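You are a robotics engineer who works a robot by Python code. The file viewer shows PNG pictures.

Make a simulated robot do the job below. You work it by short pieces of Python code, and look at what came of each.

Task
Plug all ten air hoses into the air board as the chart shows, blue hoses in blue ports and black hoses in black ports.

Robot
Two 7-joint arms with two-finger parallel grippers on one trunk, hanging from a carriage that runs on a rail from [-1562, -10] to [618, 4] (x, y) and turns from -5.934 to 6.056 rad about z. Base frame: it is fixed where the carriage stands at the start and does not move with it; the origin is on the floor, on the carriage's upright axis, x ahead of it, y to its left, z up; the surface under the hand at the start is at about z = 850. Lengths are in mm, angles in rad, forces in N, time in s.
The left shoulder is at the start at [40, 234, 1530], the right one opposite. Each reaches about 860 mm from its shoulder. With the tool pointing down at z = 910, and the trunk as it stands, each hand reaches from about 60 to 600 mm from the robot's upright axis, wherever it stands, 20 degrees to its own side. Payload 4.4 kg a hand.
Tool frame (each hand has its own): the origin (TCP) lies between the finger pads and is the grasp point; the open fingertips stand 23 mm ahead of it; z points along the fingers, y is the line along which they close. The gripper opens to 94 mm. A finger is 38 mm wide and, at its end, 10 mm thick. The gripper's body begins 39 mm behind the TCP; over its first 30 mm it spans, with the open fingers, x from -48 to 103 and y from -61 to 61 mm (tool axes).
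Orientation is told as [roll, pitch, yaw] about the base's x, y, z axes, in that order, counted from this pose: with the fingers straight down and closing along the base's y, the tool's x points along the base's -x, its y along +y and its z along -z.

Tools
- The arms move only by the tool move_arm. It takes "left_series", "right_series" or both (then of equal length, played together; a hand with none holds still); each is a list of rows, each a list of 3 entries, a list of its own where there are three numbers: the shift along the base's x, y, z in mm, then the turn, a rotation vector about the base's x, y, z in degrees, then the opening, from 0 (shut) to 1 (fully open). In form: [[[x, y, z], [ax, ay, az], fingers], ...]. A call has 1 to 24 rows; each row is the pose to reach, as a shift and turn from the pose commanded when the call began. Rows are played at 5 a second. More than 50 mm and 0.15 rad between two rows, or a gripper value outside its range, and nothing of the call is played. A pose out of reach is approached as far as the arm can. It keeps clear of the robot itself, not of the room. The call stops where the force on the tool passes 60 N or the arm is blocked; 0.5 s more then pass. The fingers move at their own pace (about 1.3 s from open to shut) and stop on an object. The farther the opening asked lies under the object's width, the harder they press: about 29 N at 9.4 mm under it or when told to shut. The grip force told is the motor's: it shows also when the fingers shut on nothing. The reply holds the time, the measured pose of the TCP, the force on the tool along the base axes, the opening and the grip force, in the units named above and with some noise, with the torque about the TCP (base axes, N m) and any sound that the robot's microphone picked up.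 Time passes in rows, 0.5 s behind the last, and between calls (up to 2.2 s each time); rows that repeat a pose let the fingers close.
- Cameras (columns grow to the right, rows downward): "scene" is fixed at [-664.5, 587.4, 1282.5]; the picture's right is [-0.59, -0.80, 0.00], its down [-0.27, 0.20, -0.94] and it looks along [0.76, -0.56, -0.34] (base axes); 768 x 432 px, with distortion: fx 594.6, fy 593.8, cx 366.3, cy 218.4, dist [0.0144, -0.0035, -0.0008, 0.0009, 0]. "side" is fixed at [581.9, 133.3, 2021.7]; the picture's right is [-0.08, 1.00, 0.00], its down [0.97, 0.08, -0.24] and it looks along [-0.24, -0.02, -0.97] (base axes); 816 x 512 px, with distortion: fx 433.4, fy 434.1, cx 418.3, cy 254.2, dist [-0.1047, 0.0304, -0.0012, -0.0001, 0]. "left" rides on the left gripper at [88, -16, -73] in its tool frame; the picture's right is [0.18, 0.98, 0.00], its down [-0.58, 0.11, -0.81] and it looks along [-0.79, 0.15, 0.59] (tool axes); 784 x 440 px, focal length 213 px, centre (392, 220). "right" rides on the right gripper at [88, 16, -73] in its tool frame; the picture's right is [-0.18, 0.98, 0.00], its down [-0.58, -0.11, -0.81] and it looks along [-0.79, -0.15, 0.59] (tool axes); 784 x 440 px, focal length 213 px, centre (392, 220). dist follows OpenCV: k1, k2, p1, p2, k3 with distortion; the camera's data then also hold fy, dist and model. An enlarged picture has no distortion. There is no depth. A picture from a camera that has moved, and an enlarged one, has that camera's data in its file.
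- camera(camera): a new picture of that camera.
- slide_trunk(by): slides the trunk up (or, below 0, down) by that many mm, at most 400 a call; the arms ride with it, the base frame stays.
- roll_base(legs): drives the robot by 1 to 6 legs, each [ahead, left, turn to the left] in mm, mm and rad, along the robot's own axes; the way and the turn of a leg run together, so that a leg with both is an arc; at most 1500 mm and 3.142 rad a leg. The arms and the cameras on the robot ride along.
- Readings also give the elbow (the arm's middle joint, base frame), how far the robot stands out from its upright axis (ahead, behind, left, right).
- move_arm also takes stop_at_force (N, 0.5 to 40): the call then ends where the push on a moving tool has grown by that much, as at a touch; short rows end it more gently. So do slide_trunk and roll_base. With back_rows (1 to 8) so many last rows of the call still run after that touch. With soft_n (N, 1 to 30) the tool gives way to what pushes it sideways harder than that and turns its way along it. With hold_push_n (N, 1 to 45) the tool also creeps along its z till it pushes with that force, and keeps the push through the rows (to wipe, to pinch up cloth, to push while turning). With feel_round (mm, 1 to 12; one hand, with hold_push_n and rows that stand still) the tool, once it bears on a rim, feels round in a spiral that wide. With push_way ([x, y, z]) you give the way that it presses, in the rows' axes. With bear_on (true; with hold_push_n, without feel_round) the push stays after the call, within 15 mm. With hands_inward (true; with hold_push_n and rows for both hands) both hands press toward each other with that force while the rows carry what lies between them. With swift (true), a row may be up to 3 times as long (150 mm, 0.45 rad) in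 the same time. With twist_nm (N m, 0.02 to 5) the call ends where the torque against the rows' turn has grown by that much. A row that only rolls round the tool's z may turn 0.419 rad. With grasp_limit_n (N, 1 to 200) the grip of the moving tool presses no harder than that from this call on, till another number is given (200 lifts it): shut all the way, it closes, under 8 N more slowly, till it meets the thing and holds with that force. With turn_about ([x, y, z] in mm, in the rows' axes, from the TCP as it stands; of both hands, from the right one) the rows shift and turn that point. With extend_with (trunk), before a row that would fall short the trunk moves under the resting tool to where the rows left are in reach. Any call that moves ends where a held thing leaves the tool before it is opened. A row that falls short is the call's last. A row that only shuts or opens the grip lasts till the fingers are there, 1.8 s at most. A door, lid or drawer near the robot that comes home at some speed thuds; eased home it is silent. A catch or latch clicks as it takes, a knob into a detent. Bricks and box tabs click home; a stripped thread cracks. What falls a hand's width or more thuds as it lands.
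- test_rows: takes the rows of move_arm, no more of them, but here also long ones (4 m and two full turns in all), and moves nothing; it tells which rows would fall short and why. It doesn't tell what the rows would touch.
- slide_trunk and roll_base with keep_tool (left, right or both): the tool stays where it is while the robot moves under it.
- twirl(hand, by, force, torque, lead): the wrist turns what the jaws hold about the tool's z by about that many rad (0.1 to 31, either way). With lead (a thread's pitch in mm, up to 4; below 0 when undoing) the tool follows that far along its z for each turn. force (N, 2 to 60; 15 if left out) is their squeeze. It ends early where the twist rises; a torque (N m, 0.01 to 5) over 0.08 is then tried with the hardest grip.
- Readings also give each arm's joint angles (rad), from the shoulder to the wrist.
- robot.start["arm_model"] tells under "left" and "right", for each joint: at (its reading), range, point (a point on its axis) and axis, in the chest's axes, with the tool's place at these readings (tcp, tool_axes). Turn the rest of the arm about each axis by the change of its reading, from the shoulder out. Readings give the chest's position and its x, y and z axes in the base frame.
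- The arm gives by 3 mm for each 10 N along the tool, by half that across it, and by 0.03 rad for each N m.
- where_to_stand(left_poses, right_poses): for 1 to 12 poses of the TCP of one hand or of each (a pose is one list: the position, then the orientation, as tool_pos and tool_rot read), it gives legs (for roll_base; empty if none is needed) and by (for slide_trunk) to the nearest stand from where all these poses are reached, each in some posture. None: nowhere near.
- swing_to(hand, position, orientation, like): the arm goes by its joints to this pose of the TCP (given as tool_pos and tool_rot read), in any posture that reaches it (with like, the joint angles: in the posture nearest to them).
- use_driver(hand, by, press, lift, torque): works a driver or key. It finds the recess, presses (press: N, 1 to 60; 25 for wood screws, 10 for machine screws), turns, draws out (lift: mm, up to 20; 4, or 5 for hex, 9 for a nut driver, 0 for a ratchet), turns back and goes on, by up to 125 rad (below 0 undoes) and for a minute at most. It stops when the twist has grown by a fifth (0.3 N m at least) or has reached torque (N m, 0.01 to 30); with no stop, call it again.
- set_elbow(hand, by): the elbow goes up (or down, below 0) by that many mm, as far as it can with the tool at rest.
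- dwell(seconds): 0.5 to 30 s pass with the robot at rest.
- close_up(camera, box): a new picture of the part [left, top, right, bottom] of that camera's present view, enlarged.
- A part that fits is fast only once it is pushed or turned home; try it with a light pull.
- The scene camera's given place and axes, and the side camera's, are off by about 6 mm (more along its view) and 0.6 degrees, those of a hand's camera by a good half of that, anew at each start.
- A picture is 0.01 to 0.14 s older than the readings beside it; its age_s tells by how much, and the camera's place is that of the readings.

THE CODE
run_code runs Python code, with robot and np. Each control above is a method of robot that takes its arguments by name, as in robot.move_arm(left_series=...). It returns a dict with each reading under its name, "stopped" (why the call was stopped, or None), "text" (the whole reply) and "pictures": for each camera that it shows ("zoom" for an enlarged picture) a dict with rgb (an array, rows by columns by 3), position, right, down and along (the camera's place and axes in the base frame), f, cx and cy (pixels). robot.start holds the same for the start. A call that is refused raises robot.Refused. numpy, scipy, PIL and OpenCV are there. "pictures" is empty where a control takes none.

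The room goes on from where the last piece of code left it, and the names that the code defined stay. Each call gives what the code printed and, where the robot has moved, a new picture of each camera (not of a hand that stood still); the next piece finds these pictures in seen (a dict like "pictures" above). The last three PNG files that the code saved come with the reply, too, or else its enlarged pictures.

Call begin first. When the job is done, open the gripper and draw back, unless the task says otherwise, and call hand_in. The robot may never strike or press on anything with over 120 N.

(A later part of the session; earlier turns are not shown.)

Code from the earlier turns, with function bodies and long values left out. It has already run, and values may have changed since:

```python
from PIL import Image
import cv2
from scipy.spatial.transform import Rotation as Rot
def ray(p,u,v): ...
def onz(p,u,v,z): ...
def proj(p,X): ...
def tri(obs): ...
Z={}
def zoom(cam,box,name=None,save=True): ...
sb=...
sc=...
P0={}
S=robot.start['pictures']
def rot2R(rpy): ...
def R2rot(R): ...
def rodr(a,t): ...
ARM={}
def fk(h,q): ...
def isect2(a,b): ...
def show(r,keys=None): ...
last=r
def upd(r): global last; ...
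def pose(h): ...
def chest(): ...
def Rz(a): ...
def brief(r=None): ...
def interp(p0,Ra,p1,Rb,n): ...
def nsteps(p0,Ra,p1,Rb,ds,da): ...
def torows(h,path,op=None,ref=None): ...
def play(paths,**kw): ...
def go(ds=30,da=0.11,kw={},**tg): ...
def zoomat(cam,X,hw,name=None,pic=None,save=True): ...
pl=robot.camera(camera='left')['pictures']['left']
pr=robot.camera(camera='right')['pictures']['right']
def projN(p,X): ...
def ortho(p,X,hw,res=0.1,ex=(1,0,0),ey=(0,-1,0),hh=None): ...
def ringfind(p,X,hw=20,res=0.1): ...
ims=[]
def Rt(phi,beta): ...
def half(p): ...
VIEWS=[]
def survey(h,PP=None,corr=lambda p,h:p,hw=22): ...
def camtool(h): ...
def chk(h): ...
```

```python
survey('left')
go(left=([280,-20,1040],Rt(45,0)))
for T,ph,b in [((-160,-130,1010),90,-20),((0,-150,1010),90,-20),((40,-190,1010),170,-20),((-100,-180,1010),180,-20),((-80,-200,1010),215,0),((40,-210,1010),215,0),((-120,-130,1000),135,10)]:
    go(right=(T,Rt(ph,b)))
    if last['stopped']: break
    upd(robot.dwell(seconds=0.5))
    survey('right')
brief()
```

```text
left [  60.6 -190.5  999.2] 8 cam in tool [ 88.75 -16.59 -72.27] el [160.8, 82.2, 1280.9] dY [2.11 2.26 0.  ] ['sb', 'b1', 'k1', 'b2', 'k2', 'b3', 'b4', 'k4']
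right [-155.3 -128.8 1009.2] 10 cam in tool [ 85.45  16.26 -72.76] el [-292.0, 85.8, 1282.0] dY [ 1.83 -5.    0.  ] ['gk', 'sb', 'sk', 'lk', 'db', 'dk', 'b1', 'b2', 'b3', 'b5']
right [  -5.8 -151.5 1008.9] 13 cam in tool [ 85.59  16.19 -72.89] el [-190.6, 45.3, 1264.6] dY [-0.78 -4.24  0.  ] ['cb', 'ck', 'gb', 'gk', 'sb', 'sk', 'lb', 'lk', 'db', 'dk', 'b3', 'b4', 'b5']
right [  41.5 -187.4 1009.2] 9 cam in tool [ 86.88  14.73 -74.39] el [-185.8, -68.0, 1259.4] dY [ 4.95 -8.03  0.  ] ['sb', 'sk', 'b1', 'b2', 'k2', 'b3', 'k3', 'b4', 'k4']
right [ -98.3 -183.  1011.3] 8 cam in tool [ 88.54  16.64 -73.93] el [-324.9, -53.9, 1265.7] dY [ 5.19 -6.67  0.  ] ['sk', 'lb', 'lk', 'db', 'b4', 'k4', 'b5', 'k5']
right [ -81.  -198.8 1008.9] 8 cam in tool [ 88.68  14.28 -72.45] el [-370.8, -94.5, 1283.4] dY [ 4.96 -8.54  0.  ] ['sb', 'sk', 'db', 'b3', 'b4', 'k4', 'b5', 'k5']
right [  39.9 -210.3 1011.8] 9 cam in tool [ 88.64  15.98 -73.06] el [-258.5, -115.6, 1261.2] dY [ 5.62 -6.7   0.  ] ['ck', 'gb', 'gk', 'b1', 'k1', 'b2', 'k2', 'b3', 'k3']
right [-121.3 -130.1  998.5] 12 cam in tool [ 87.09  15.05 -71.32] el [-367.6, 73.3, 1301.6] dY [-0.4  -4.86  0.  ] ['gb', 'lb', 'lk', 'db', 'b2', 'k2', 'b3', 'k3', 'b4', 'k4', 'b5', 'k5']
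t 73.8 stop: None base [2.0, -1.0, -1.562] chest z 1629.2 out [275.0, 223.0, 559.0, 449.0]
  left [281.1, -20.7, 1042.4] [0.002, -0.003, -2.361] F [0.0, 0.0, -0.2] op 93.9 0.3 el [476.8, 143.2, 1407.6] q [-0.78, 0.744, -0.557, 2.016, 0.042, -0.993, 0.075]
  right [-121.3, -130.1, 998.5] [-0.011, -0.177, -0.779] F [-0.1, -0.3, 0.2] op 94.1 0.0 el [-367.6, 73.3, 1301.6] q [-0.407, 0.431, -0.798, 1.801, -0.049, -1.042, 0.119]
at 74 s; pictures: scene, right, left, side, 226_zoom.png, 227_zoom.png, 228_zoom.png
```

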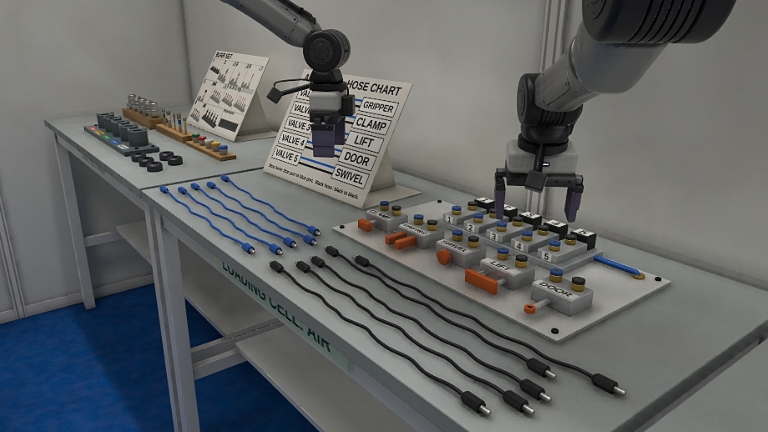

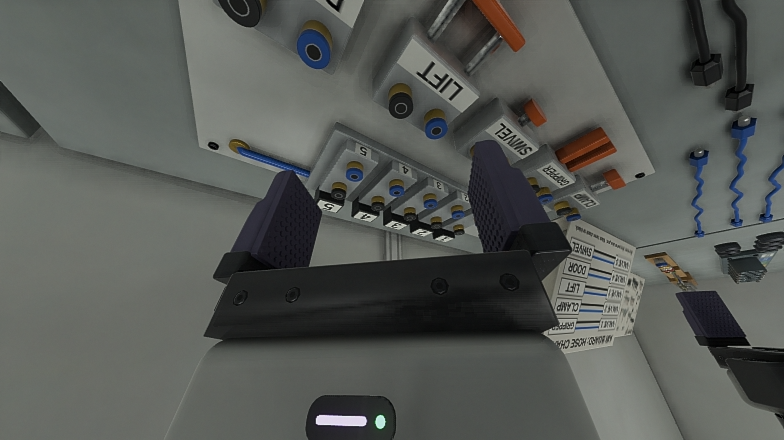

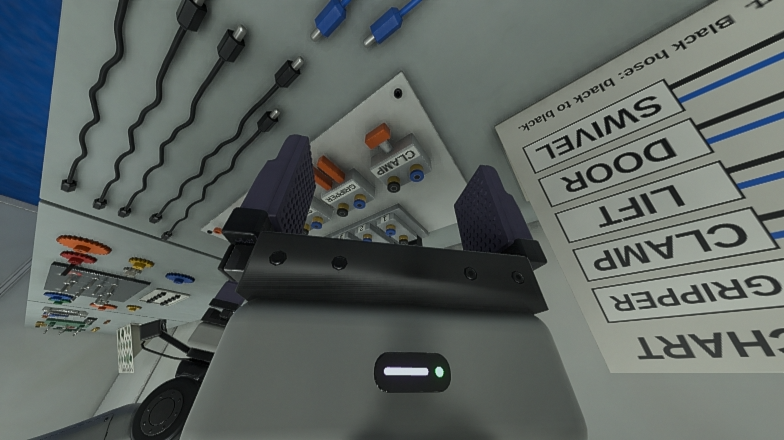

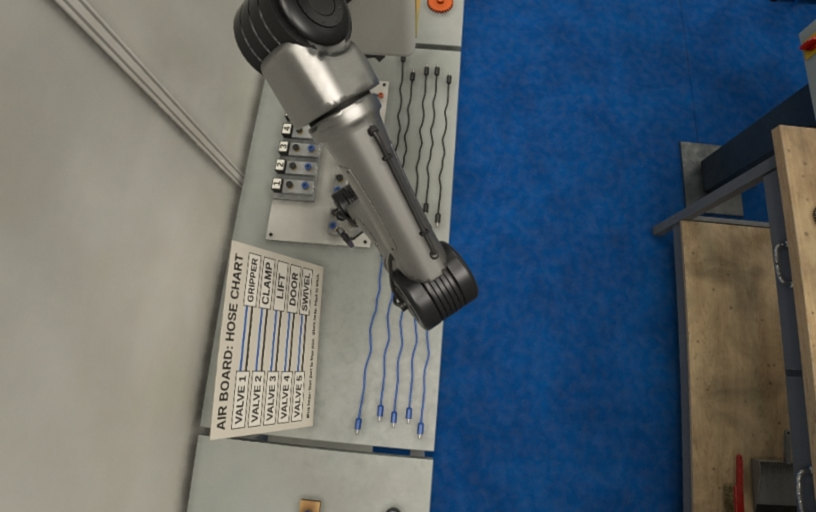

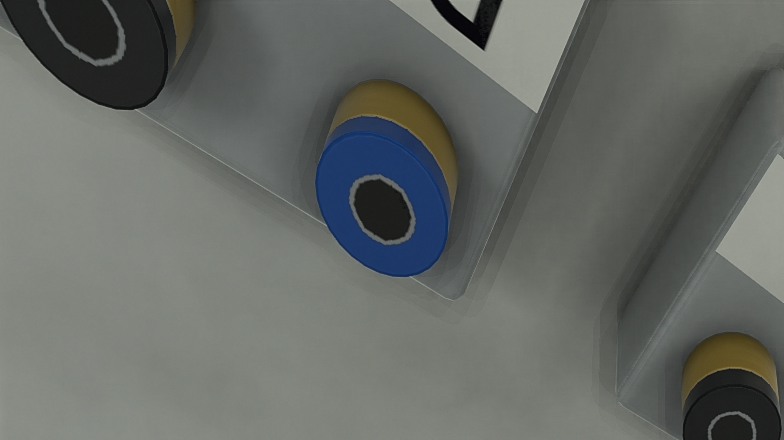

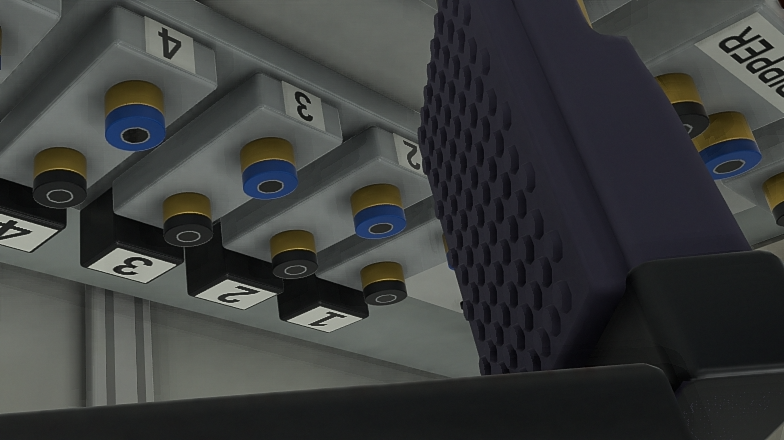

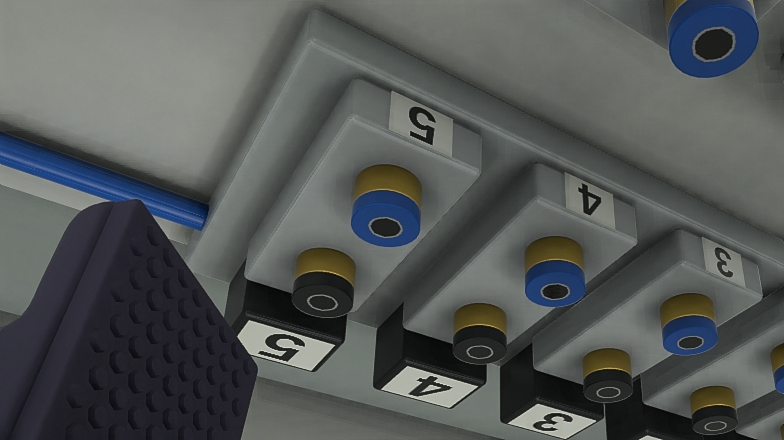

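```python
from scipy.optimize import least_squares
KEYS=list(P0)
def camR(p):
    M=np.array([p['right'],p['down'],p['along']]).T;U,_,Vt=np.linalg.svd(M);return U@Vt
def resid(x,per=False,sp=0.3,sa=0.001):
    P=x[:60].reshape(20,3);out=[]
    for i,v in enumerate(VIEWS):
        o=60 if v['h']=='left' else 66
        Rc=camR(v['cam']);pc=v['cam']['position']+Rc@x[o:o+3];Rc=Rc@Rot.from_rotvec(x[o+3:o+6]/1000).as_matrix()
        if per:
            e=x[72+6*i:78+6*i];pc=pc+e[:3];Rc=Rot.from_rotvec(e[3:]/1000).as_matrix()@Rc
        for k,ob in v['obs'].items():
            c=Rc.T@(P[KEYS.index(k)]-pc)
            out+=[(c[0]/c[2]-ob[0])*c[2]/0.15,(c[1]/c[2]-ob[1])*c[2]/0.15]
    if per:
        e=x[72:].reshape(-1,6);out+=list((e[:,:3]/sp).ravel())+list((e[:,3:]/1000/sa).ravel())
    return np.array(out)
x0=np.r_[np.array([P0[k] for k in KEYS]).ravel(),np.zeros(12)]
s1=least_squares(resid,x0,loss='soft_l1');r1=resid(s1.x)*0.15
print('rms',r1.std(),np.abs(r1).max(),s1.x[60:66],s1.x[66:72])
s2=least_squares(lambda x:resid(x,True,0.7,0.001),np.r_[s1.x,np.zeros(6*len(VIEWS))],loss='soft_l1');r2=resid(s2.x,True)[:len(r1)]*.15
print('rms',r2.std(),np.abs(r2).max(),s2.x[60:66],s2.x[66:72]);print(s2.x[72:].reshape(-1,6))
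for i,k in enumerate(KEYS): print(k,s1.x[3*i:3*i+3],s2.x[3*i:3*i+3],P0[k],sum(k in v['obs'] for v in VIEWS))
for h in('left','right'):
    print(h,np.mean([v['R'].T@(v['cam']['position']-v['T']) for v in VIEWS if v['h']==h],0),np.mean([v['R'].T@camR(v['cam']) for v in VIEWS if v['h']==h],0)*1000)
```

```text
rms 0.6742244628782726 1.9374286443522126 [ 0.48  3.99 -1.84  7.65 -5.36  0.32] [ 2.34 -3.45  5.37  5.34 10.27 -3.99]
rms 0.044555490996169365 0.18025906179817214 [-0.03  2.16 -3.37 -2.72 -1.4  -3.56] [ 3.14 -2.3   4.81  6.68  6.87 -7.32]
[[ 0.14 -0.22  1.07 -0.19 -0.07  2.91]
 [-0.19  0.24 -0.09  0.06  0.1   0.  ]
 [-1.14 -0.23 -0.19 -0.13 -2.15 -3.76]
 [ 0.5   0.29  0.03  0.18  2.57 -4.79]
 [-0.7  -1.08 -0.12 -0.2   0.14  0.56]
 [ 0.21 -0.08  0.56 -0.1  -0.09  0.38]
 [ 0.62 -0.02 -0.52  0.31  0.12  0.95]
 [-1.01 -0.05  0.37 -0.27 -0.03  0.03]
 [ 0.57 -1.19 -0.22 -0.06  0.11  0.25]
 [-0.96  0.05  0.26  0.09  0.16 -0.05]
 [ 0.79  0.84 -0.02  0.37 -0.33  1.3 ]
 [-0.66  0.66 -0.42  0.14  0.49 -0.3 ]
 [ 0.16 -1.2  -0.94 -0.44  0.16 -0.87]
 [ 0.45  0.83 -0.09  0.18 -0.22  0.06]
 [ 0.35 -0.17 -0.16 -0.12 -0.33 -0.41]
 [-0.14  0.58  1.04 -0.03 -0.64 -0.34]]
cb [ 246.41 -129.35  899.57] [ 244.83 -128.59  901.9 ] [ 240.76 -127.6   906.66] 3
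ck [ 207.19 -129.39  900.38] [ 207.27 -129.07  901.3 ] [ 202.59 -127.91  906.28] 5
gb [ 140.85 -129.92  900.51] [ 141.2  -129.75  901.26] [ 136.62 -128.04  905.52] 7
gk [ 102.68 -130.2   902.16] [ 103.11 -130.1   901.24] [  98.13 -128.15  905.76] 7
sb [  37.79 -130.44  901.21] [  37.07 -130.71  901.21] [  33.15 -128.83  905.41] 9
sk [  -0.68 -130.98  900.71] [  -1.05 -131.05  901.33] [  -5.38 -128.5   905.81] 8
lb [ -67.47 -131.56  900.83] [ -67.18 -131.7   901.45] [ -70.68 -128.88  905.27] 6
lk [-104.94 -131.58  900.77] [-105.1  -132.07  901.5 ] [-109.88 -128.68  905.3 ] 6
db [-171.11 -132.71  900.31] [-171.1  -132.73  901.33] [-175.02 -128.6   905.27] 6
dk [-207.42 -132.74  901.81] [-208.94 -133.05  901.47] [-213.56 -128.54  905.53] 3
b1 [ 134.82 -224.49  901.78] [ 135.06 -224.93  901.39] [ 130.48 -222.1   906.74] 9
k1 [ 134.82 -269.44  900.27] [ 135.43 -269.99  901.33] [ 129.83 -266.96  906.96] 4
b2 [  77.24 -225.12  901.05] [  76.95 -225.46  901.45] [  71.66 -221.68  906.99] 10
k2 [  77.19 -270.49  900.25] [  77.31 -270.52  901.4 ] [  72.02 -267.07  907.04] 9
b3 [  18.95 -226.27  900.01] [  18.87 -225.95  901.41] [  13.56 -222.3   906.28] 12
k3 [  18.74 -270.74  900.44] [  19.28 -270.99  901.47] [  13.82 -267.14  906.57] 6
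b4 [ -39.17 -226.68  899.91] [ -39.21 -226.44  901.43] [ -43.39 -222.58  905.74] 12
k4 [ -38.49 -272.2   899.35] [ -38.78 -271.47  901.51] [ -43.71 -266.44  907.41] 8
b5 [ -97.36 -226.9   899.81] [ -97.18 -226.95  901.43] [-102.   -222.42  906.53] 7
k5 [ -96.54 -273.04  898.64] [ -96.76 -272.03  901.47] [-101.77 -267.05  906.95] 4
left [ 87.4  -16.09 -72.08] [[ 183.72 -581.43 -792.58]
 [ 982.98  109.03  147.87]
 [   0.44 -806.25  591.57]]
right [ 87.11  15.66 -72.72] [[-184.15 -581.33 -792.55]
 [ 982.9  -109.14 -148.32]
 [  -0.28 -806.31  591.49]]
at 74 s; pictures: none, as the robot has not moved
```

```python
NOMP={'left':np.array([87.5,-16.,-72.6]),'right':np.array([87.5,16.,-72.6])}
NOMR={}
for h in NOMP:
    M=np.mean([v['R'].T@camR(v['cam']) for v in VIEWS if v['h']==h],0);U,_,Vt=np.linalg.svd(M);NOMR[h]=U@Vt
def fuse(h,T,R,cam):
    Rc=camR(cam)@NOMR[h].T
    Rm=Rot.from_matrix([R,Rc]).mean().as_matrix()
    return 0.5*(T+cam['position']-Rm@NOMP[h]),Rm
FV=[fuse(v['h'],v['T'],v['R'],v['cam']) for v in VIEWS]
def resid2(x):
    P=np.c_[x[:40].reshape(20,2),np.full(20,x[40])];out=[]
    for i,v in enumerate(VIEWS):
        h=v['h'];o=41 if h=='left' else 47;e=x[53+6*i:59+6*i]
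        T,R=FV[i];T=T+e[:3];R=Rot.from_rotvec(e[3:]/1000).as_matrix()@R
        pc=T+R@(NOMP[h]+x[o:o+3]);Rc=R@NOMR[h]@Rot.from_rotvec(x[o+3:o+6]/1000).as_matrix()
        for k,ob in v['obs'].items():
            c=Rc.T@(P[KEYS.index(k)]-pc)
            out+=[(c[0]/c[2]-ob[0])*c[2]/0.07,(c[1]/c[2]-ob[1])*c[2]/0.07]
    e=x[53:].reshape(-1,6)
    return np.r_[out,(e[:,:3]/0.5).ravel(),(e[:,3:]/1.2).ravel(),x[41:44]/4,x[47:50]/4]
s3=least_squares(resid2,np.r_[s2.x[:60].reshape(20,3)[:,:2].ravel(),901.4,np.zeros(12+6*len(VIEWS))],loss='soft_l1')
x=s3.x;print(x[40],x[41:47],x[47:53]);print(x[53:].reshape(-1,6).std(0))
cov=np.linalg.inv(s3.jac.T@s3.jac);print('sd',np.sqrt(np.diag(cov))[[0,1,40]],np.sqrt(np.diag(cov))[41:53])
PORT={k:np.r_[x[2*i:2*i+2],x[40]] for i,k in enumerate(KEYS)};print(PORT)
MP={'left':NOMP['left']+x[41:44],'right':NOMP['right']+x[47:50]}
MR={'left':NOMR['left']@Rot.from_rotvec(x[44:47]/1000).as_matrix(),'right':NOMR['right']@Rot.from_rotvec(x[50:53]/1000).as_matrix()}
def setcam(p,pc,Rc):
    q=dict(p);q['position']=np.array(pc);q['right'],q['down'],q['along']=Rc.T;return q
FIX={}
def pnp(p,obs,sp=6,sa=0.012,sig=0.3):
    R_=camR(p)
    def f(e):
        Rc=Rot.from_rotvec(e[3:]/1000).as_matrix()@R_;pc=p['position']+e[:3];o=[]
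        for X,(u,v) in obs:
            c=Rc.T@(X-pc);o+=[(c[0]/c[2]-(u-p['cx'])/p['f'])*c[2]/sig,(c[1]/c[2]-(v-p['cy'])/p['f'])*c[2]/sig]
        return np.r_[o,e[:3]/sp,e[3:]/1000/sa]
    s=least_squares(f,np.zeros(6),loss='soft_l1');e=s.x
    return p['position']+e[:3],Rot.from_rotvec(e[3:]/1000).as_matrix()@R_,e,f(e)[:-6].std()*sig
for cam,zn,cl in(('scene','b',sb),('side','c',sc)):
    p=half(Z[zn]);pc,Rc,e,rms=pnp(p,[(PORT[k],cl[k]) for k in cl],sig=0.7);print(cam,e,rms)
    q=setcam(p,pc,Rc);obs=[]
    for k in PORT:
        Y,s,r0,im=ringfind(q,PORT[k],hw=10)
        if s>0.3: obs.append((PORT[k],proj(q,Y)))
    print(len(obs))
    if len(obs)>8: pc,Rc,e,rms=pnp(p,obs,sig=0.3);print(cam,e,rms)
    FIX[cam]=(pc,Rc)
```

```text
901.5599744739254 [ 1.47 -0.43 -3.4  -2.21 -2.36 -2.05] [-3.17  3.17  4.56  7.25  5.06 -6.01]
[0.55 0.4  0.36 0.68 1.56 1.98]
sd [0.46 0.39 0.85] [0.38 0.35 0.87 0.74 1.23 1.17 0.37 0.35 0.85 0.66 1.07 1.12]
{'cb': array([ 245.11, -128.59,  901.56]), 'ck': array([ 207.04, -128.87,  901.56]), 'gb': array([ 141.08, -129.39,  901.56]), 'gk': array([ 103.09, -129.66,  901.56]), 'sb': array([  37.16, -130.14,  901.56]), 'sk': array([  -0.88, -130.39,  901.56]), 'lb': array([ -66.91, -130.93,  901.56]), 'lk': array([-104.84, -131.22,  901.56]), 'db': array([-170.79, -131.7 ,  901.56]), 'dk': array([-208.79, -131.97,  901.56]), 'b1': array([ 134.82, -224.43,  901.56]), 'k1': array([ 135.1 , -269.4 ,  901.56]), 'b2': array([  76.84, -224.86,  901.56]), 'k2': array([  77.11, -269.83,  901.56]), 'b3': array([  18.83, -225.24,  901.56]), 'k3': array([  19.16, -270.23,  901.56]), 'b4': array([ -39.19, -225.64,  901.56]), 'k4': array([ -38.84, -270.66,  901.56]), 'b5': array([ -97.13, -226.04,  901.56]), 'k5': array([ -96.8 , -271.09,  901.56])}
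scene [ 5.33  1.08  2.45  4.89  2.73 -1.78] 0.2803950231287886
17
scene [ 6.37  2.02  0.42  3.88  2.77 -2.79] 0.062482444146766146
side [ 1.31  0.72  3.34  1.8  -2.02  8.84] 0.4208377537978684
20
side [ 2.08 -0.36 -0.58  1.85 -1.25  7.63] 0.0627151391684015
at 74 s; pictures: none, as the robot has not moved
```

```python
def tool(h):
    p=robot.camera(camera=h)['pictures'][h];return fuse(h,*pose(h),p)
def corr(p,cam):
    if cam in FIX:
        q=setcam(p,*FIX[cam]);return q
    T,R=fuse(cam,*pose(cam),p);q=setcam(p,T+R@MP[cam],R@MR[cam]);q['T']=T;q['R']=R;return q
def pic(cam): return corr(half(robot.camera(camera=cam)['pictures'][cam]),cam)
def zm(cam,box): return corr(half(zoom(cam,box)),cam)
def zat(cam,X,hw=None,p=None):
    p=p or pic(cam);u,v=proj(p,X);H,W=p['rgb'].shape[:2];hw=hw or W/12;hh=hw*H/W
    u=np.clip(u,hw,W-hw);v=np.clip(v,hh,H-hh)
    return zm(cam,[round(u-hw),round(v-hh),round(u+hw),round(v+hh)])
def grid(im,res,step=10,c=None):
    im=np.ascontiguousarray(im).copy();H,W=im.shape[:2];n=step/res
    for i in range(-30,31):
        x=int(round(W//2+i*n));y=int(round(H//2+i*n));col=(255,255,0) if i==0 else (255,80,80)
        if 0<=x<W: im[::4,x]=col
        if 0<=y<H: im[y,::4]=col
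    return im
def sv(im,n): Image.fromarray(np.ascontiguousarray(im)).save(n+'.png')
def gam(im,g=0.6): return (255*(im/255.)**g).astype(np.uint8)
go(left=([130,100,960],Rt(0,-30)));upd(robot.dwell(seconds=0.5))
X=np.array([185,100,857.])
zl=zat('left',X,130);zs=zat('scene',X);sv(zl['rgb'],'d')
sv(np.hstack([grid(gam(ortho(zl,X,50,0.15)),0.15),grid(gam(ortho(zs,X,50,0.15)),0.15)]),'e');sv(zs['rgb'],'f');brief()
```

```text
t 76.6 stop: None base [2.0, -1.1, -1.562] chest z 1629.2 out [275.0, 230.0, 372.0, 449.0]
  left [128.5, 101.3, 958.2] [0.002, 0.528, -3.136] F [-0.3, 0.0, 0.2] op 93.9 0.0 el [287.0, 153.9, 1310.1] q [-0.586, 0.222, -1.033, 1.381, -0.628, -1.456, -0.218]
  right [-121.4, -130.2, 998.5] [-0.011, -0.177, -0.779] F [0.7, 0.5, 0.0] op 94.1 0.0 el [-367.6, 73.3, 1301.6] q [-0.407, 0.431, -0.798, 1.801, -0.049, -1.042, 0.119]
at 77 s; pictures: scene, left, side, d.png, e.png, f.png
```

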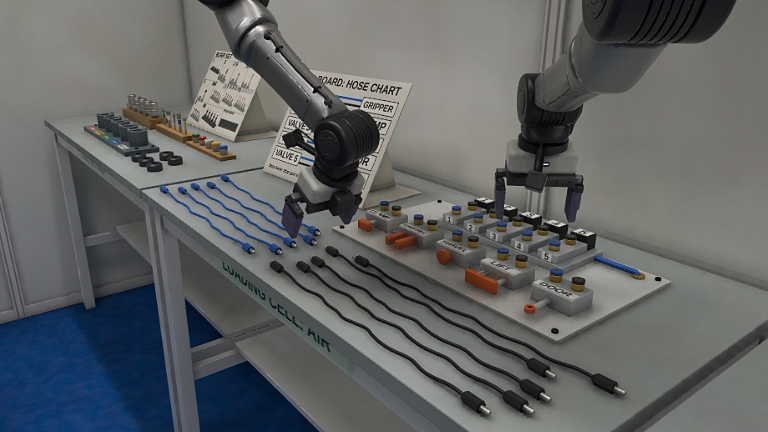

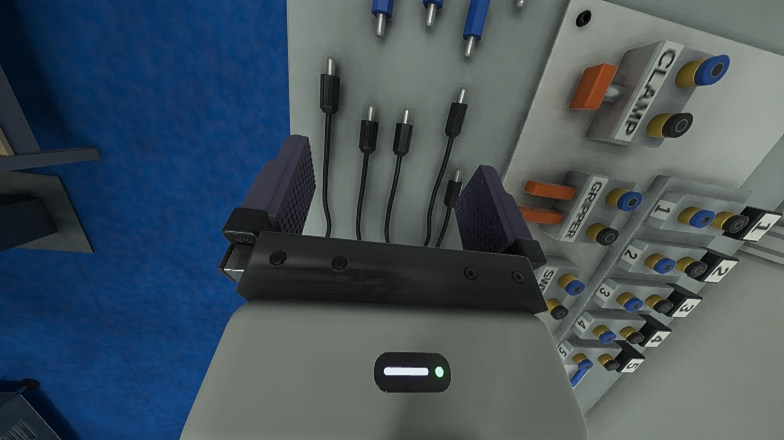

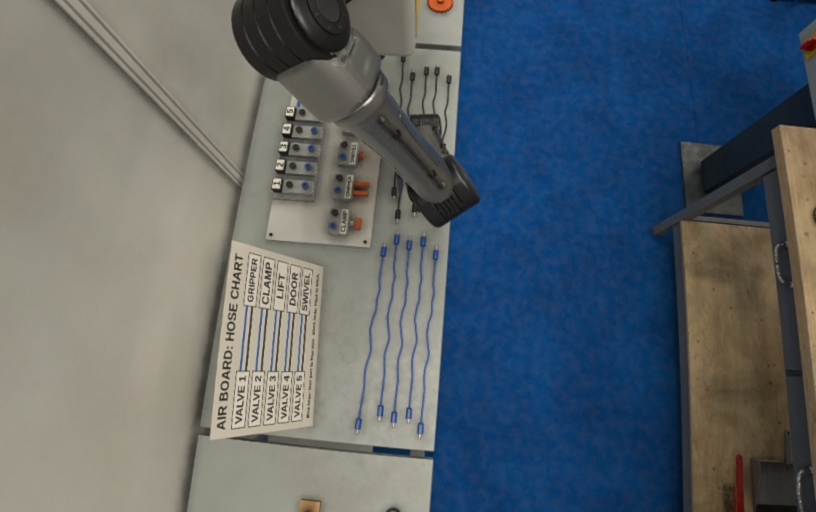

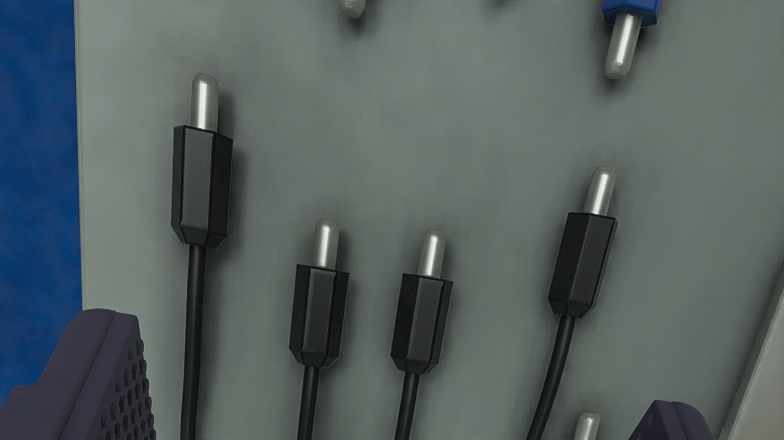

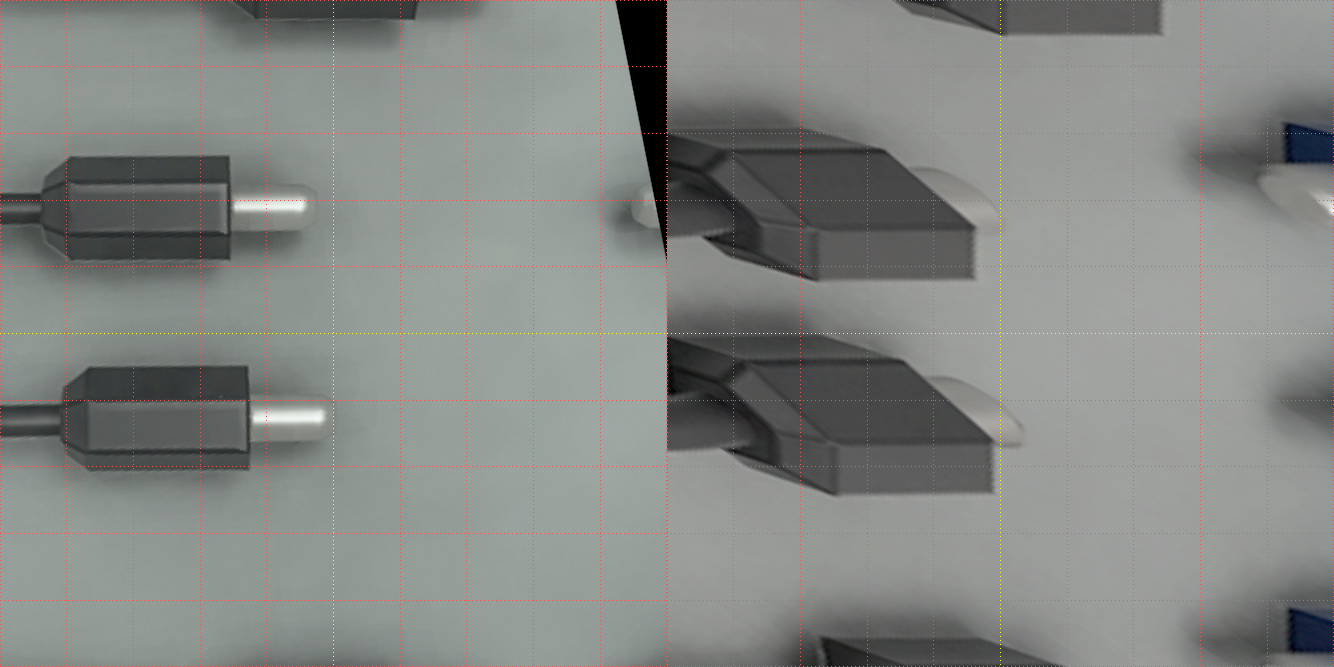

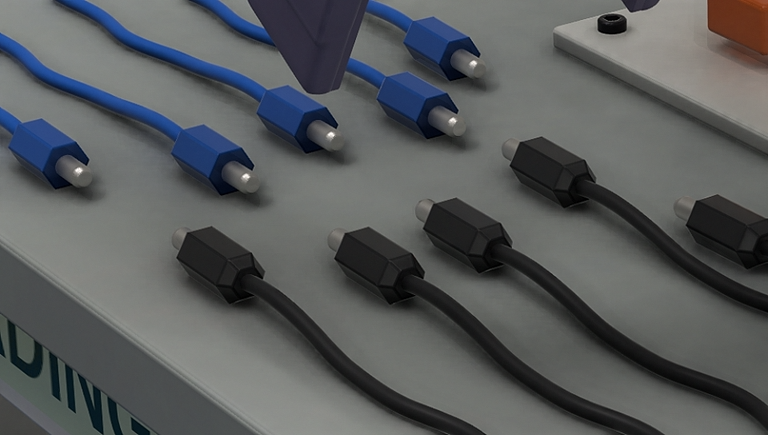

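```python
T,R=tool('left');print(T)
zs=zat('scene',T+R@[0,-50,-10])
sv(np.hstack([grid(gam(ortho(zs,T+R@[0,y,0],45,0.15,ex=R[:,0],ey=R[:,2])),0.15) for y in(-47,-57)]),'d')
zs=zat('scene',T+R@[0,50,-10])
zl=zm('left',[420,140,580,270]);zl2=zm('left',[200,120,360,260])
sv(np.hstack([grid(gam(ortho(z,T+R@[0,y,0],45,0.15,ex=R[:,0],ey=R[:,2]),0.5),0.15) for z,y in((zl2,-47),(zl,47))]),'e')
zs=zat('scene',T+R@[0,0,-50],110);sv(gam(zs['rgb']),'f')
```

```text
[128.03 101.32 957.97]
at 77 s; pictures: d.png, e.png, f.png
```

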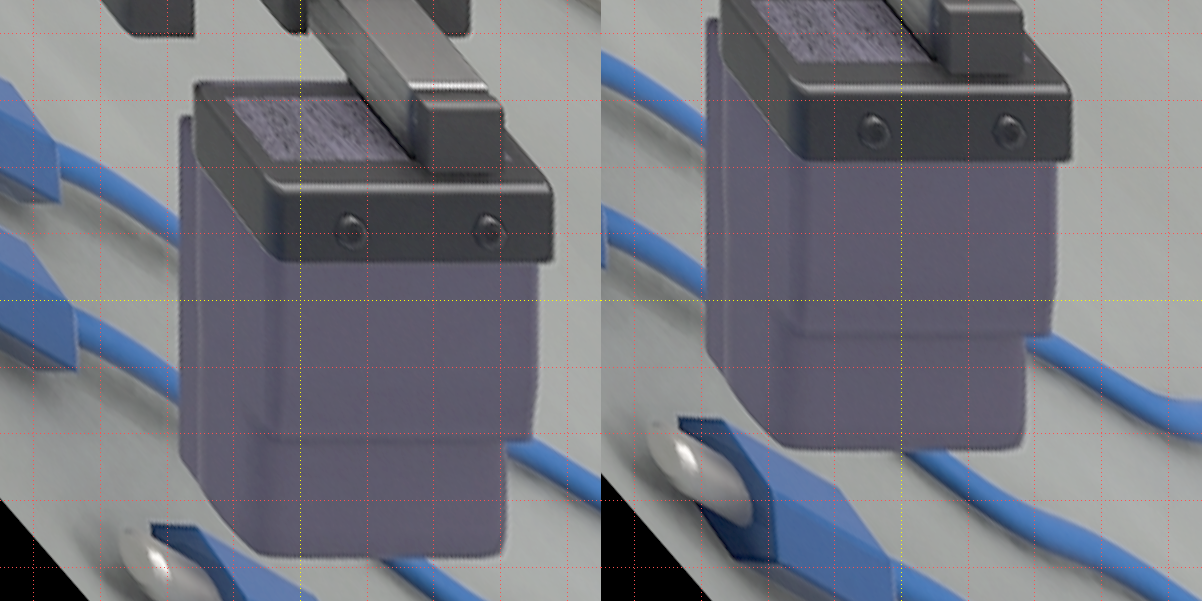

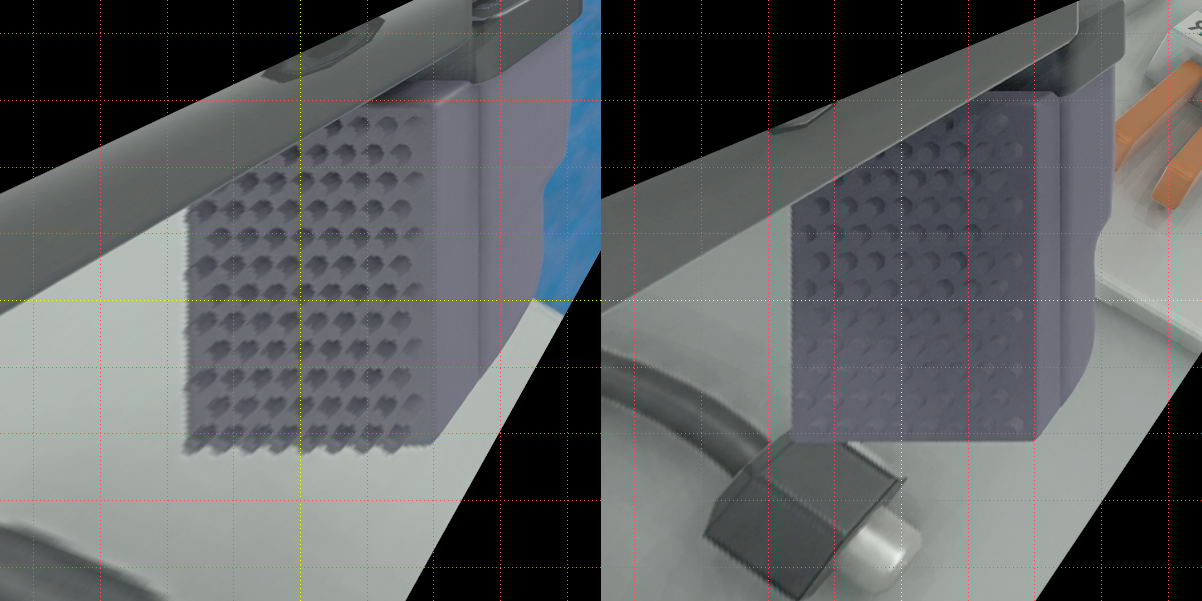

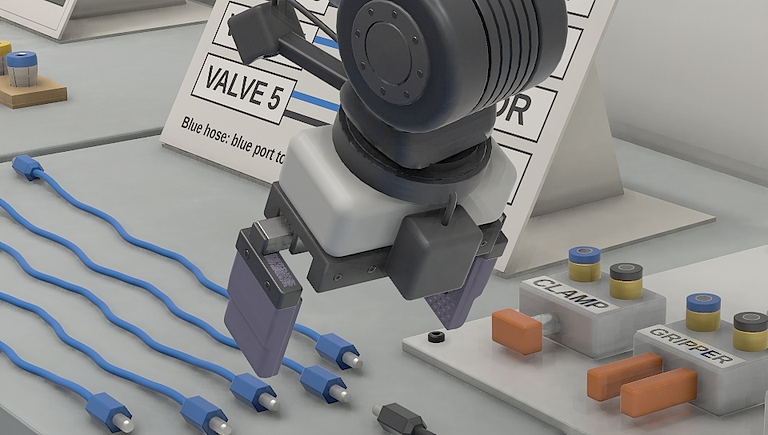

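```python
zs=zat('scene',PORT['k5']+[0,-10,0]);sv(zs['rgb'],'d')
zr=zat('right',PORT['k5']+[20,-10,0],80);sv(zr['rgb'],'e')
zw=zm('right',[300,190,480,290]);sv(gam(zw['rgb']),'f')
```

```text
at 77 s; pictures: d.png, e.png, f.png
```

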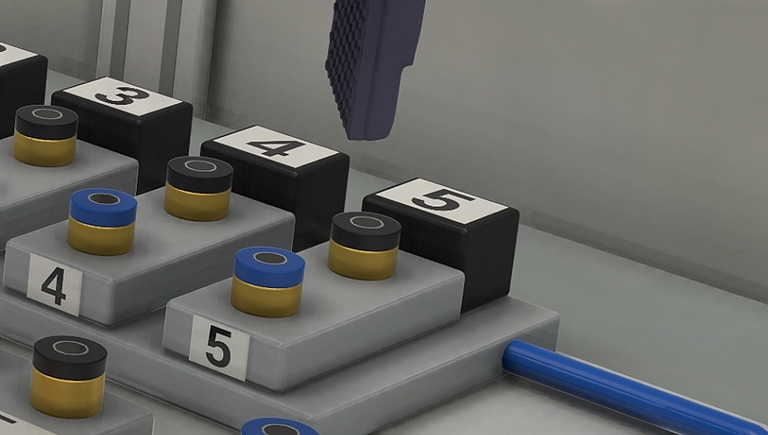

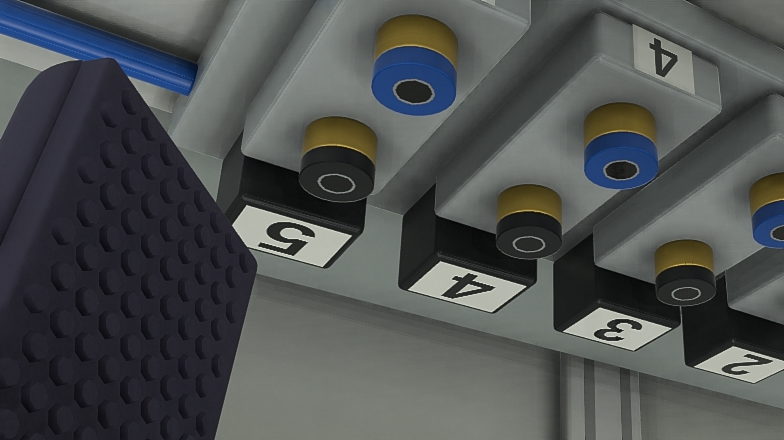

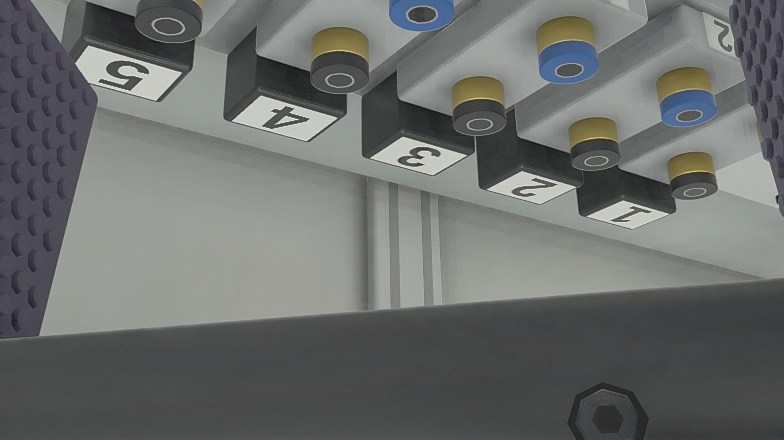

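```python
for a,b in(((464,224),(247,206)),((376,195),(352,236)),((508,207),(225,235)),((418,178),(322,267)),((462,270),(243,152)),((296,169),(440,262))):
    print(tri([(zs,*a),(zr,*b)]))
ze=half(Z['e']) 
sd=corr(half(S['side']),'side');scn=corr(half(S['scene']),'scene')
# strip centre line (light band between the two grooves)
rw=ray(zw,411,260)
print(isect2(rw,ray(zs,143,40)),isect2(rw,ray(sd,100,66)),isect2(ray(zs,143,40),ray(sd,100,66)))
print(onz(zs,740,291,849.5),onz(zr,400,313,849.5))
zz=zm('side',[60,30,260,200]);sv(zz['rgb'],'d')
```

```text
(array([-111.66, -297.27,  899.65]), [0.044070477293057575, 0.044070477293011744])
(array([ -81.57, -297.76,  899.17]), [0.1565861487575865, 0.15658614875762863])
(array([-111.5 , -318.25,  899.22]), [0.9624606739237418, 0.9624606739239145])
(array([ -82.41, -317.17,  900.48]), [0.006496186540128643, 0.0064961865403640896])
(array([-116.73, -290.68,  888.28]), [0.4349917924272938, 0.4349917924273634])
(array([ -53.49, -297.88,  898.98]), [0.025767415863689403, 0.02576741586365482])
[  52.02 -358.68] [ 137.26 -474.59] [ 138.04 -473.53]
[-125.59 -432.48  849.5 ] [  -6.7  -429.55  849.5 ]
at 77 s; pictures: d.png
```

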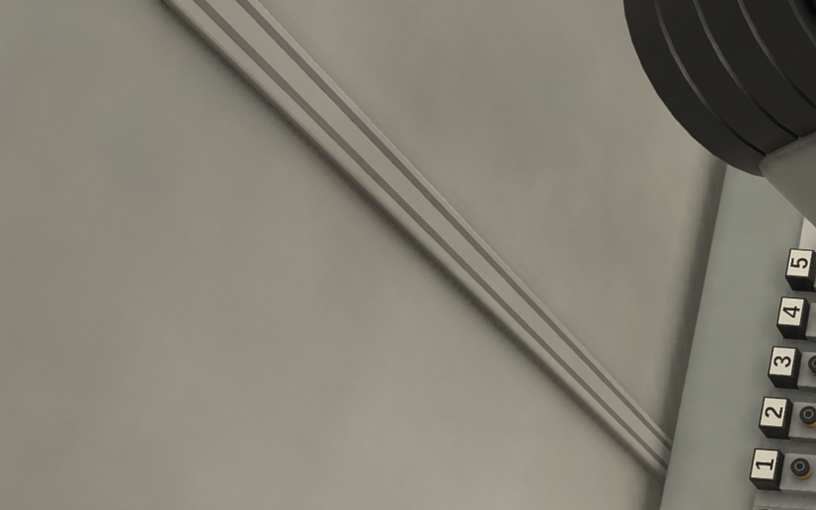

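```python
def ikstep(h,q,pt,Rt_,qref=None,it=60,kn=0.1):
    rg=ARM[h]['rg'];q=np.array(q,float)
    for _ in range(it):
        p,R,P,A=fk(h,q);e=np.r_[(pt-p)/300,Rot.from_matrix(Rt_@R.T).as_rotvec()]
        J=np.vstack([np.cross(A,p-P).T/300,A.T]);Jp=J.T@np.linalg.inv(J@J.T+1e-5*np.eye(6))
        dq=Jp@e
        if qref is not None: dq+=(np.eye(7)-Jp@J)@(kn*(qref-q)*np.array([1,1,2,0,.3,.3,.1]))
        m=np.abs(dq).max()
        if m>0.3: dq*=0.3/m
        q=np.clip(q+dq,rg[:,0]+.02,rg[:,1]-.02)
        if m<1e-4: break
    p,R,P,A=fk(h,q)
    return q,np.linalg.norm(pt-p)+300*np.linalg.norm(Rot.from_matrix(Rt_@R.T).as_rotvec()),P
def ikw(h,T,R,q,c=None,C=None,**k):
    if c is None: c,C=chest()
    q,e,P=ikstep(h,q,C.T@(np.array(T,float)-c),C.T@R,**k);return q,e,P@C.T+c
TH=30.;AC=np.array([-18.5,0,22.7]);TZ=849.5;AX=856.3
def tdir(th=None):
    th=np.radians(TH if th is None else th);return np.array([np.sin(th),0,np.cos(th)]),np.array([-np.cos(th),0,np.sin(th)])
def pickpose(F,phi,sA=-18,dz=0,th=None):
    R=Rt(phi,-(90-(th or TH)));t=np.array([np.cos(np.radians(phi)),np.sin(np.radians(phi)),0])
    A=np.r_[F[:2],TZ+dz]+t*sA;return A-R@AC,R
C90=Rz(-np.pi/2)
QL=np.array([-0.6,0.0,-0.3,1.0,-1.2,-1.2,0.]);QR=QL*[1,1,1,1,1,1,1]
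for y in(155,0):
  for cz in(1560,1600):
    for h,F,ph in(('left',[760,y],0),('right',[280,y],180)):
        T,R=pickpose(np.array(F,float),ph)
        q,e,P=ikw(h,T,R,QL,np.array([520,3,cz]),C90,qref=QL,it=200);print(h,y,cz,q,round(e,2),'elbow',P[3],'wrist',P[5])
th=np.radians(TH);t_,n_=tdir();Fh=AC-6.8*n_+18*t_;print('barrel front in tool',Fh)
for h,k,ph in(('left','cb',90),('left','dk',90),('left','dk',60),('right','k1',250),('right','k5',250),('right','k1',270),('right','b3',270)):
    for bx in(0,):
        R=Rt(ph,TH);T=PORT[k]-R@Fh
        q0=np.array(last[h+'_joint angles']);q=q0
        for p_,R_ in interp(*pose(h),T,R,20): q,e,P=ikw(h,p_,R_,q,np.array([bx,0,1630.]),C90)
        print(h,k,ph,q,round(e,2),'elbow',P[3],'wrist',P[5])
```

```text
left 155 1560 [-0.73 -0.12 -0.35  0.94 -1.36 -1.41 -0.2 ] 0.0 elbow [ 699.42  188.75 1264.65] wrist [591.32 155.01 957.91]
right 155 1560 [-0.73 -0.12 -0.35  0.94 -1.36 -1.41 -0.2 ] 0.0 elbow [ 340.55  188.85 1264.64] wrist [448.67 154.95 957.94]
left 155 1600 [-0.55 -0.16 -0.34  0.57 -1.36 -1.36 -0.01] 0.0 elbow [ 685.36  128.95 1269.98] wrist [591.32 155.01 957.91]
right 155 1600 [-0.55 -0.16 -0.34  0.57 -1.36 -1.36 -0.02] 0.0 elbow [ 354.58  129.17 1270.  ] wrist [448.67 154.94 957.93]
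left 0 1560 [-0.58 -0.12 -0.32  1.13 -1.27 -1.46 -0.54] 0.0 elbow [ 699.74  139.76 1232.91] wrist [591.31   0.02 957.9 ]
right 0 1560 [-0.58 -0.12 -0.32  1.13 -1.27 -1.47 -0.54] 0.0 elbow [ 340.23  139.82 1232.87] wrist [448.66  -0.05 957.94]
left 0 1600 [-0.45 -0.14 -0.32  0.85 -1.26 -1.42 -0.39] 0.0 elbow [ 693.17   95.3  1253.64] wrist [591.32   0.01 957.91]
right 0 1600 [-0.45 -0.14 -0.32  0.85 -1.26 -1.42 -0.39] 0.0 elbow [ 346.8    95.4  1253.61] wrist [448.67  -0.05 957.94]
barrel front in tool [-3.61  0.   34.89]
left cb 90 [-0.67  0.27 -0.31  1.48 -0.61 -0.34  0.94] 0.0 elbow [ 323.59  161.53 1325.62] wrist [ 245.12  -26.97 1070.24]
left dk 90 [ 0.01 -0.38 -1.48  0.05 -1.1  -0.68  2.48] 202.05 elbow [  66.09  -46.54 1294.07] wrist [-43.18 -48.53 985.9 ]
left dk 60 [-0.21 -0.38 -0.92  0.65 -1.17 -0.59  1.23] 0.0 elbow [  72.15   13.54 1295.3 ] wrist [-157.97  -43.98 1070.24]
right k1 250 [ 0.49 -0.24 -1.56  0.45  1.29 -1.05 -2.09] 56.67 elbow [-113.73 -209.36 1316.9 ] wrist [  70.71 -338.69 1079.91]
right k5 250 [ 0.46  0.26 -1.42  0.91  1.25 -1.1  -2.2 ] 0.0 elbow [-301.38 -209.97 1301.58] wrist [-131.55 -366.61 1070.22]
right k1 270 [ 0.52 -0.25 -1.63  0.43  1.23 -1.19 -2.31] 110.16 elbow [-112.43 -214.74 1320.38] wrist [  66.07 -345.16 1079.47]
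right b3 270 [ 0.46 -0.05 -1.53  0.71  1.11 -1.18 -2.3 ] 0.0 elbow [-183.74 -206.36 1296.81] wrist [  18.84 -326.88 1070.22]
at 77 s; pictures: none, as the robot has not moved
```

```python
go(left=([210,150,1000],Rt(0,-25)),right=([-210,150,1000],Rt(180,-25)));brief()
upd(robot.slide_trunk(by=-60));
def drive(x,hd=-np.pi/2,**kw):
    for i in range(3):
        bx,by,b=last['robot x, y, heading'];dx=x-bx;dh=(hd-b+np.pi)%(2*np.pi)-np.pi
        if abs(dx)<12 and abs(dh)<0.04: break
        d=Rz(-b)@np.array([dx,dx*14/2180,0])
        legs=([[d[0],d[1],0]] if abs(dx)>=12 else [])+([[0,0,dh/1.03]] if abs(dh)>=0.04 else [])
        upd(robot.roll_base(legs=legs,**kw))
        if last['stopped']: print('STOPPED',last['stopped']);break
drive(505);brief()
```

```text
t 79.1 stop: None base [2.0, -1.0, -1.562] chest z 1629.7 out [275.0, 254.0, 466.0, 473.0]
  left [210.1, 148.2, 1000.2] [-0.006, 0.439, 3.139] F [0.2, 0.3, 0.1] op 93.9 0.1 el [383.3, 182.5, 1364.6] q [-0.738, 0.482, -1.021, 1.634, -0.602, -1.358, -0.171]
  right [-208.3, 150.4, 1000.9] [0.004, 0.432, -0.002] F [0.3, -0.6, -0.7] op 94.1 0.0 el [-397.6, 159.5, 1354.6] q [-0.665, 0.513, -1.148, 1.63, -0.543, -1.403, -0.072]
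  >> ["left joints allow a turn about the tool's z of: [3.84, -3.84]", "right joints allow a turn about the tool's z of: [3.84, -3.84]"]
t 83.4 stop: None base [496.7, -0.1, -1.567] chest z 1572.0 out [275.0, 251.0, 467.0, 474.0]
  left [708.7, 150.9, 940.5] [-0.004, 0.438, 3.137] F [-0.4, -0.5, -0.2] op 93.9 0.1 el [880.3, 181.7, 1303.8] q [-0.728, 0.485, -1.038, 1.63, -0.593, -1.361, -0.159]
  right [291.2, 154.0, 941.6] [0.003, 0.434, -0.009] F [0.4, -0.8, 0.6] op 94.1 0.1 el [102.7, 160.0, 1293.5] q [-0.658, 0.515, -1.155, 1.627, -0.538, -1.403, -0.065]
at 83 s; pictures: scene, right, left, side
```

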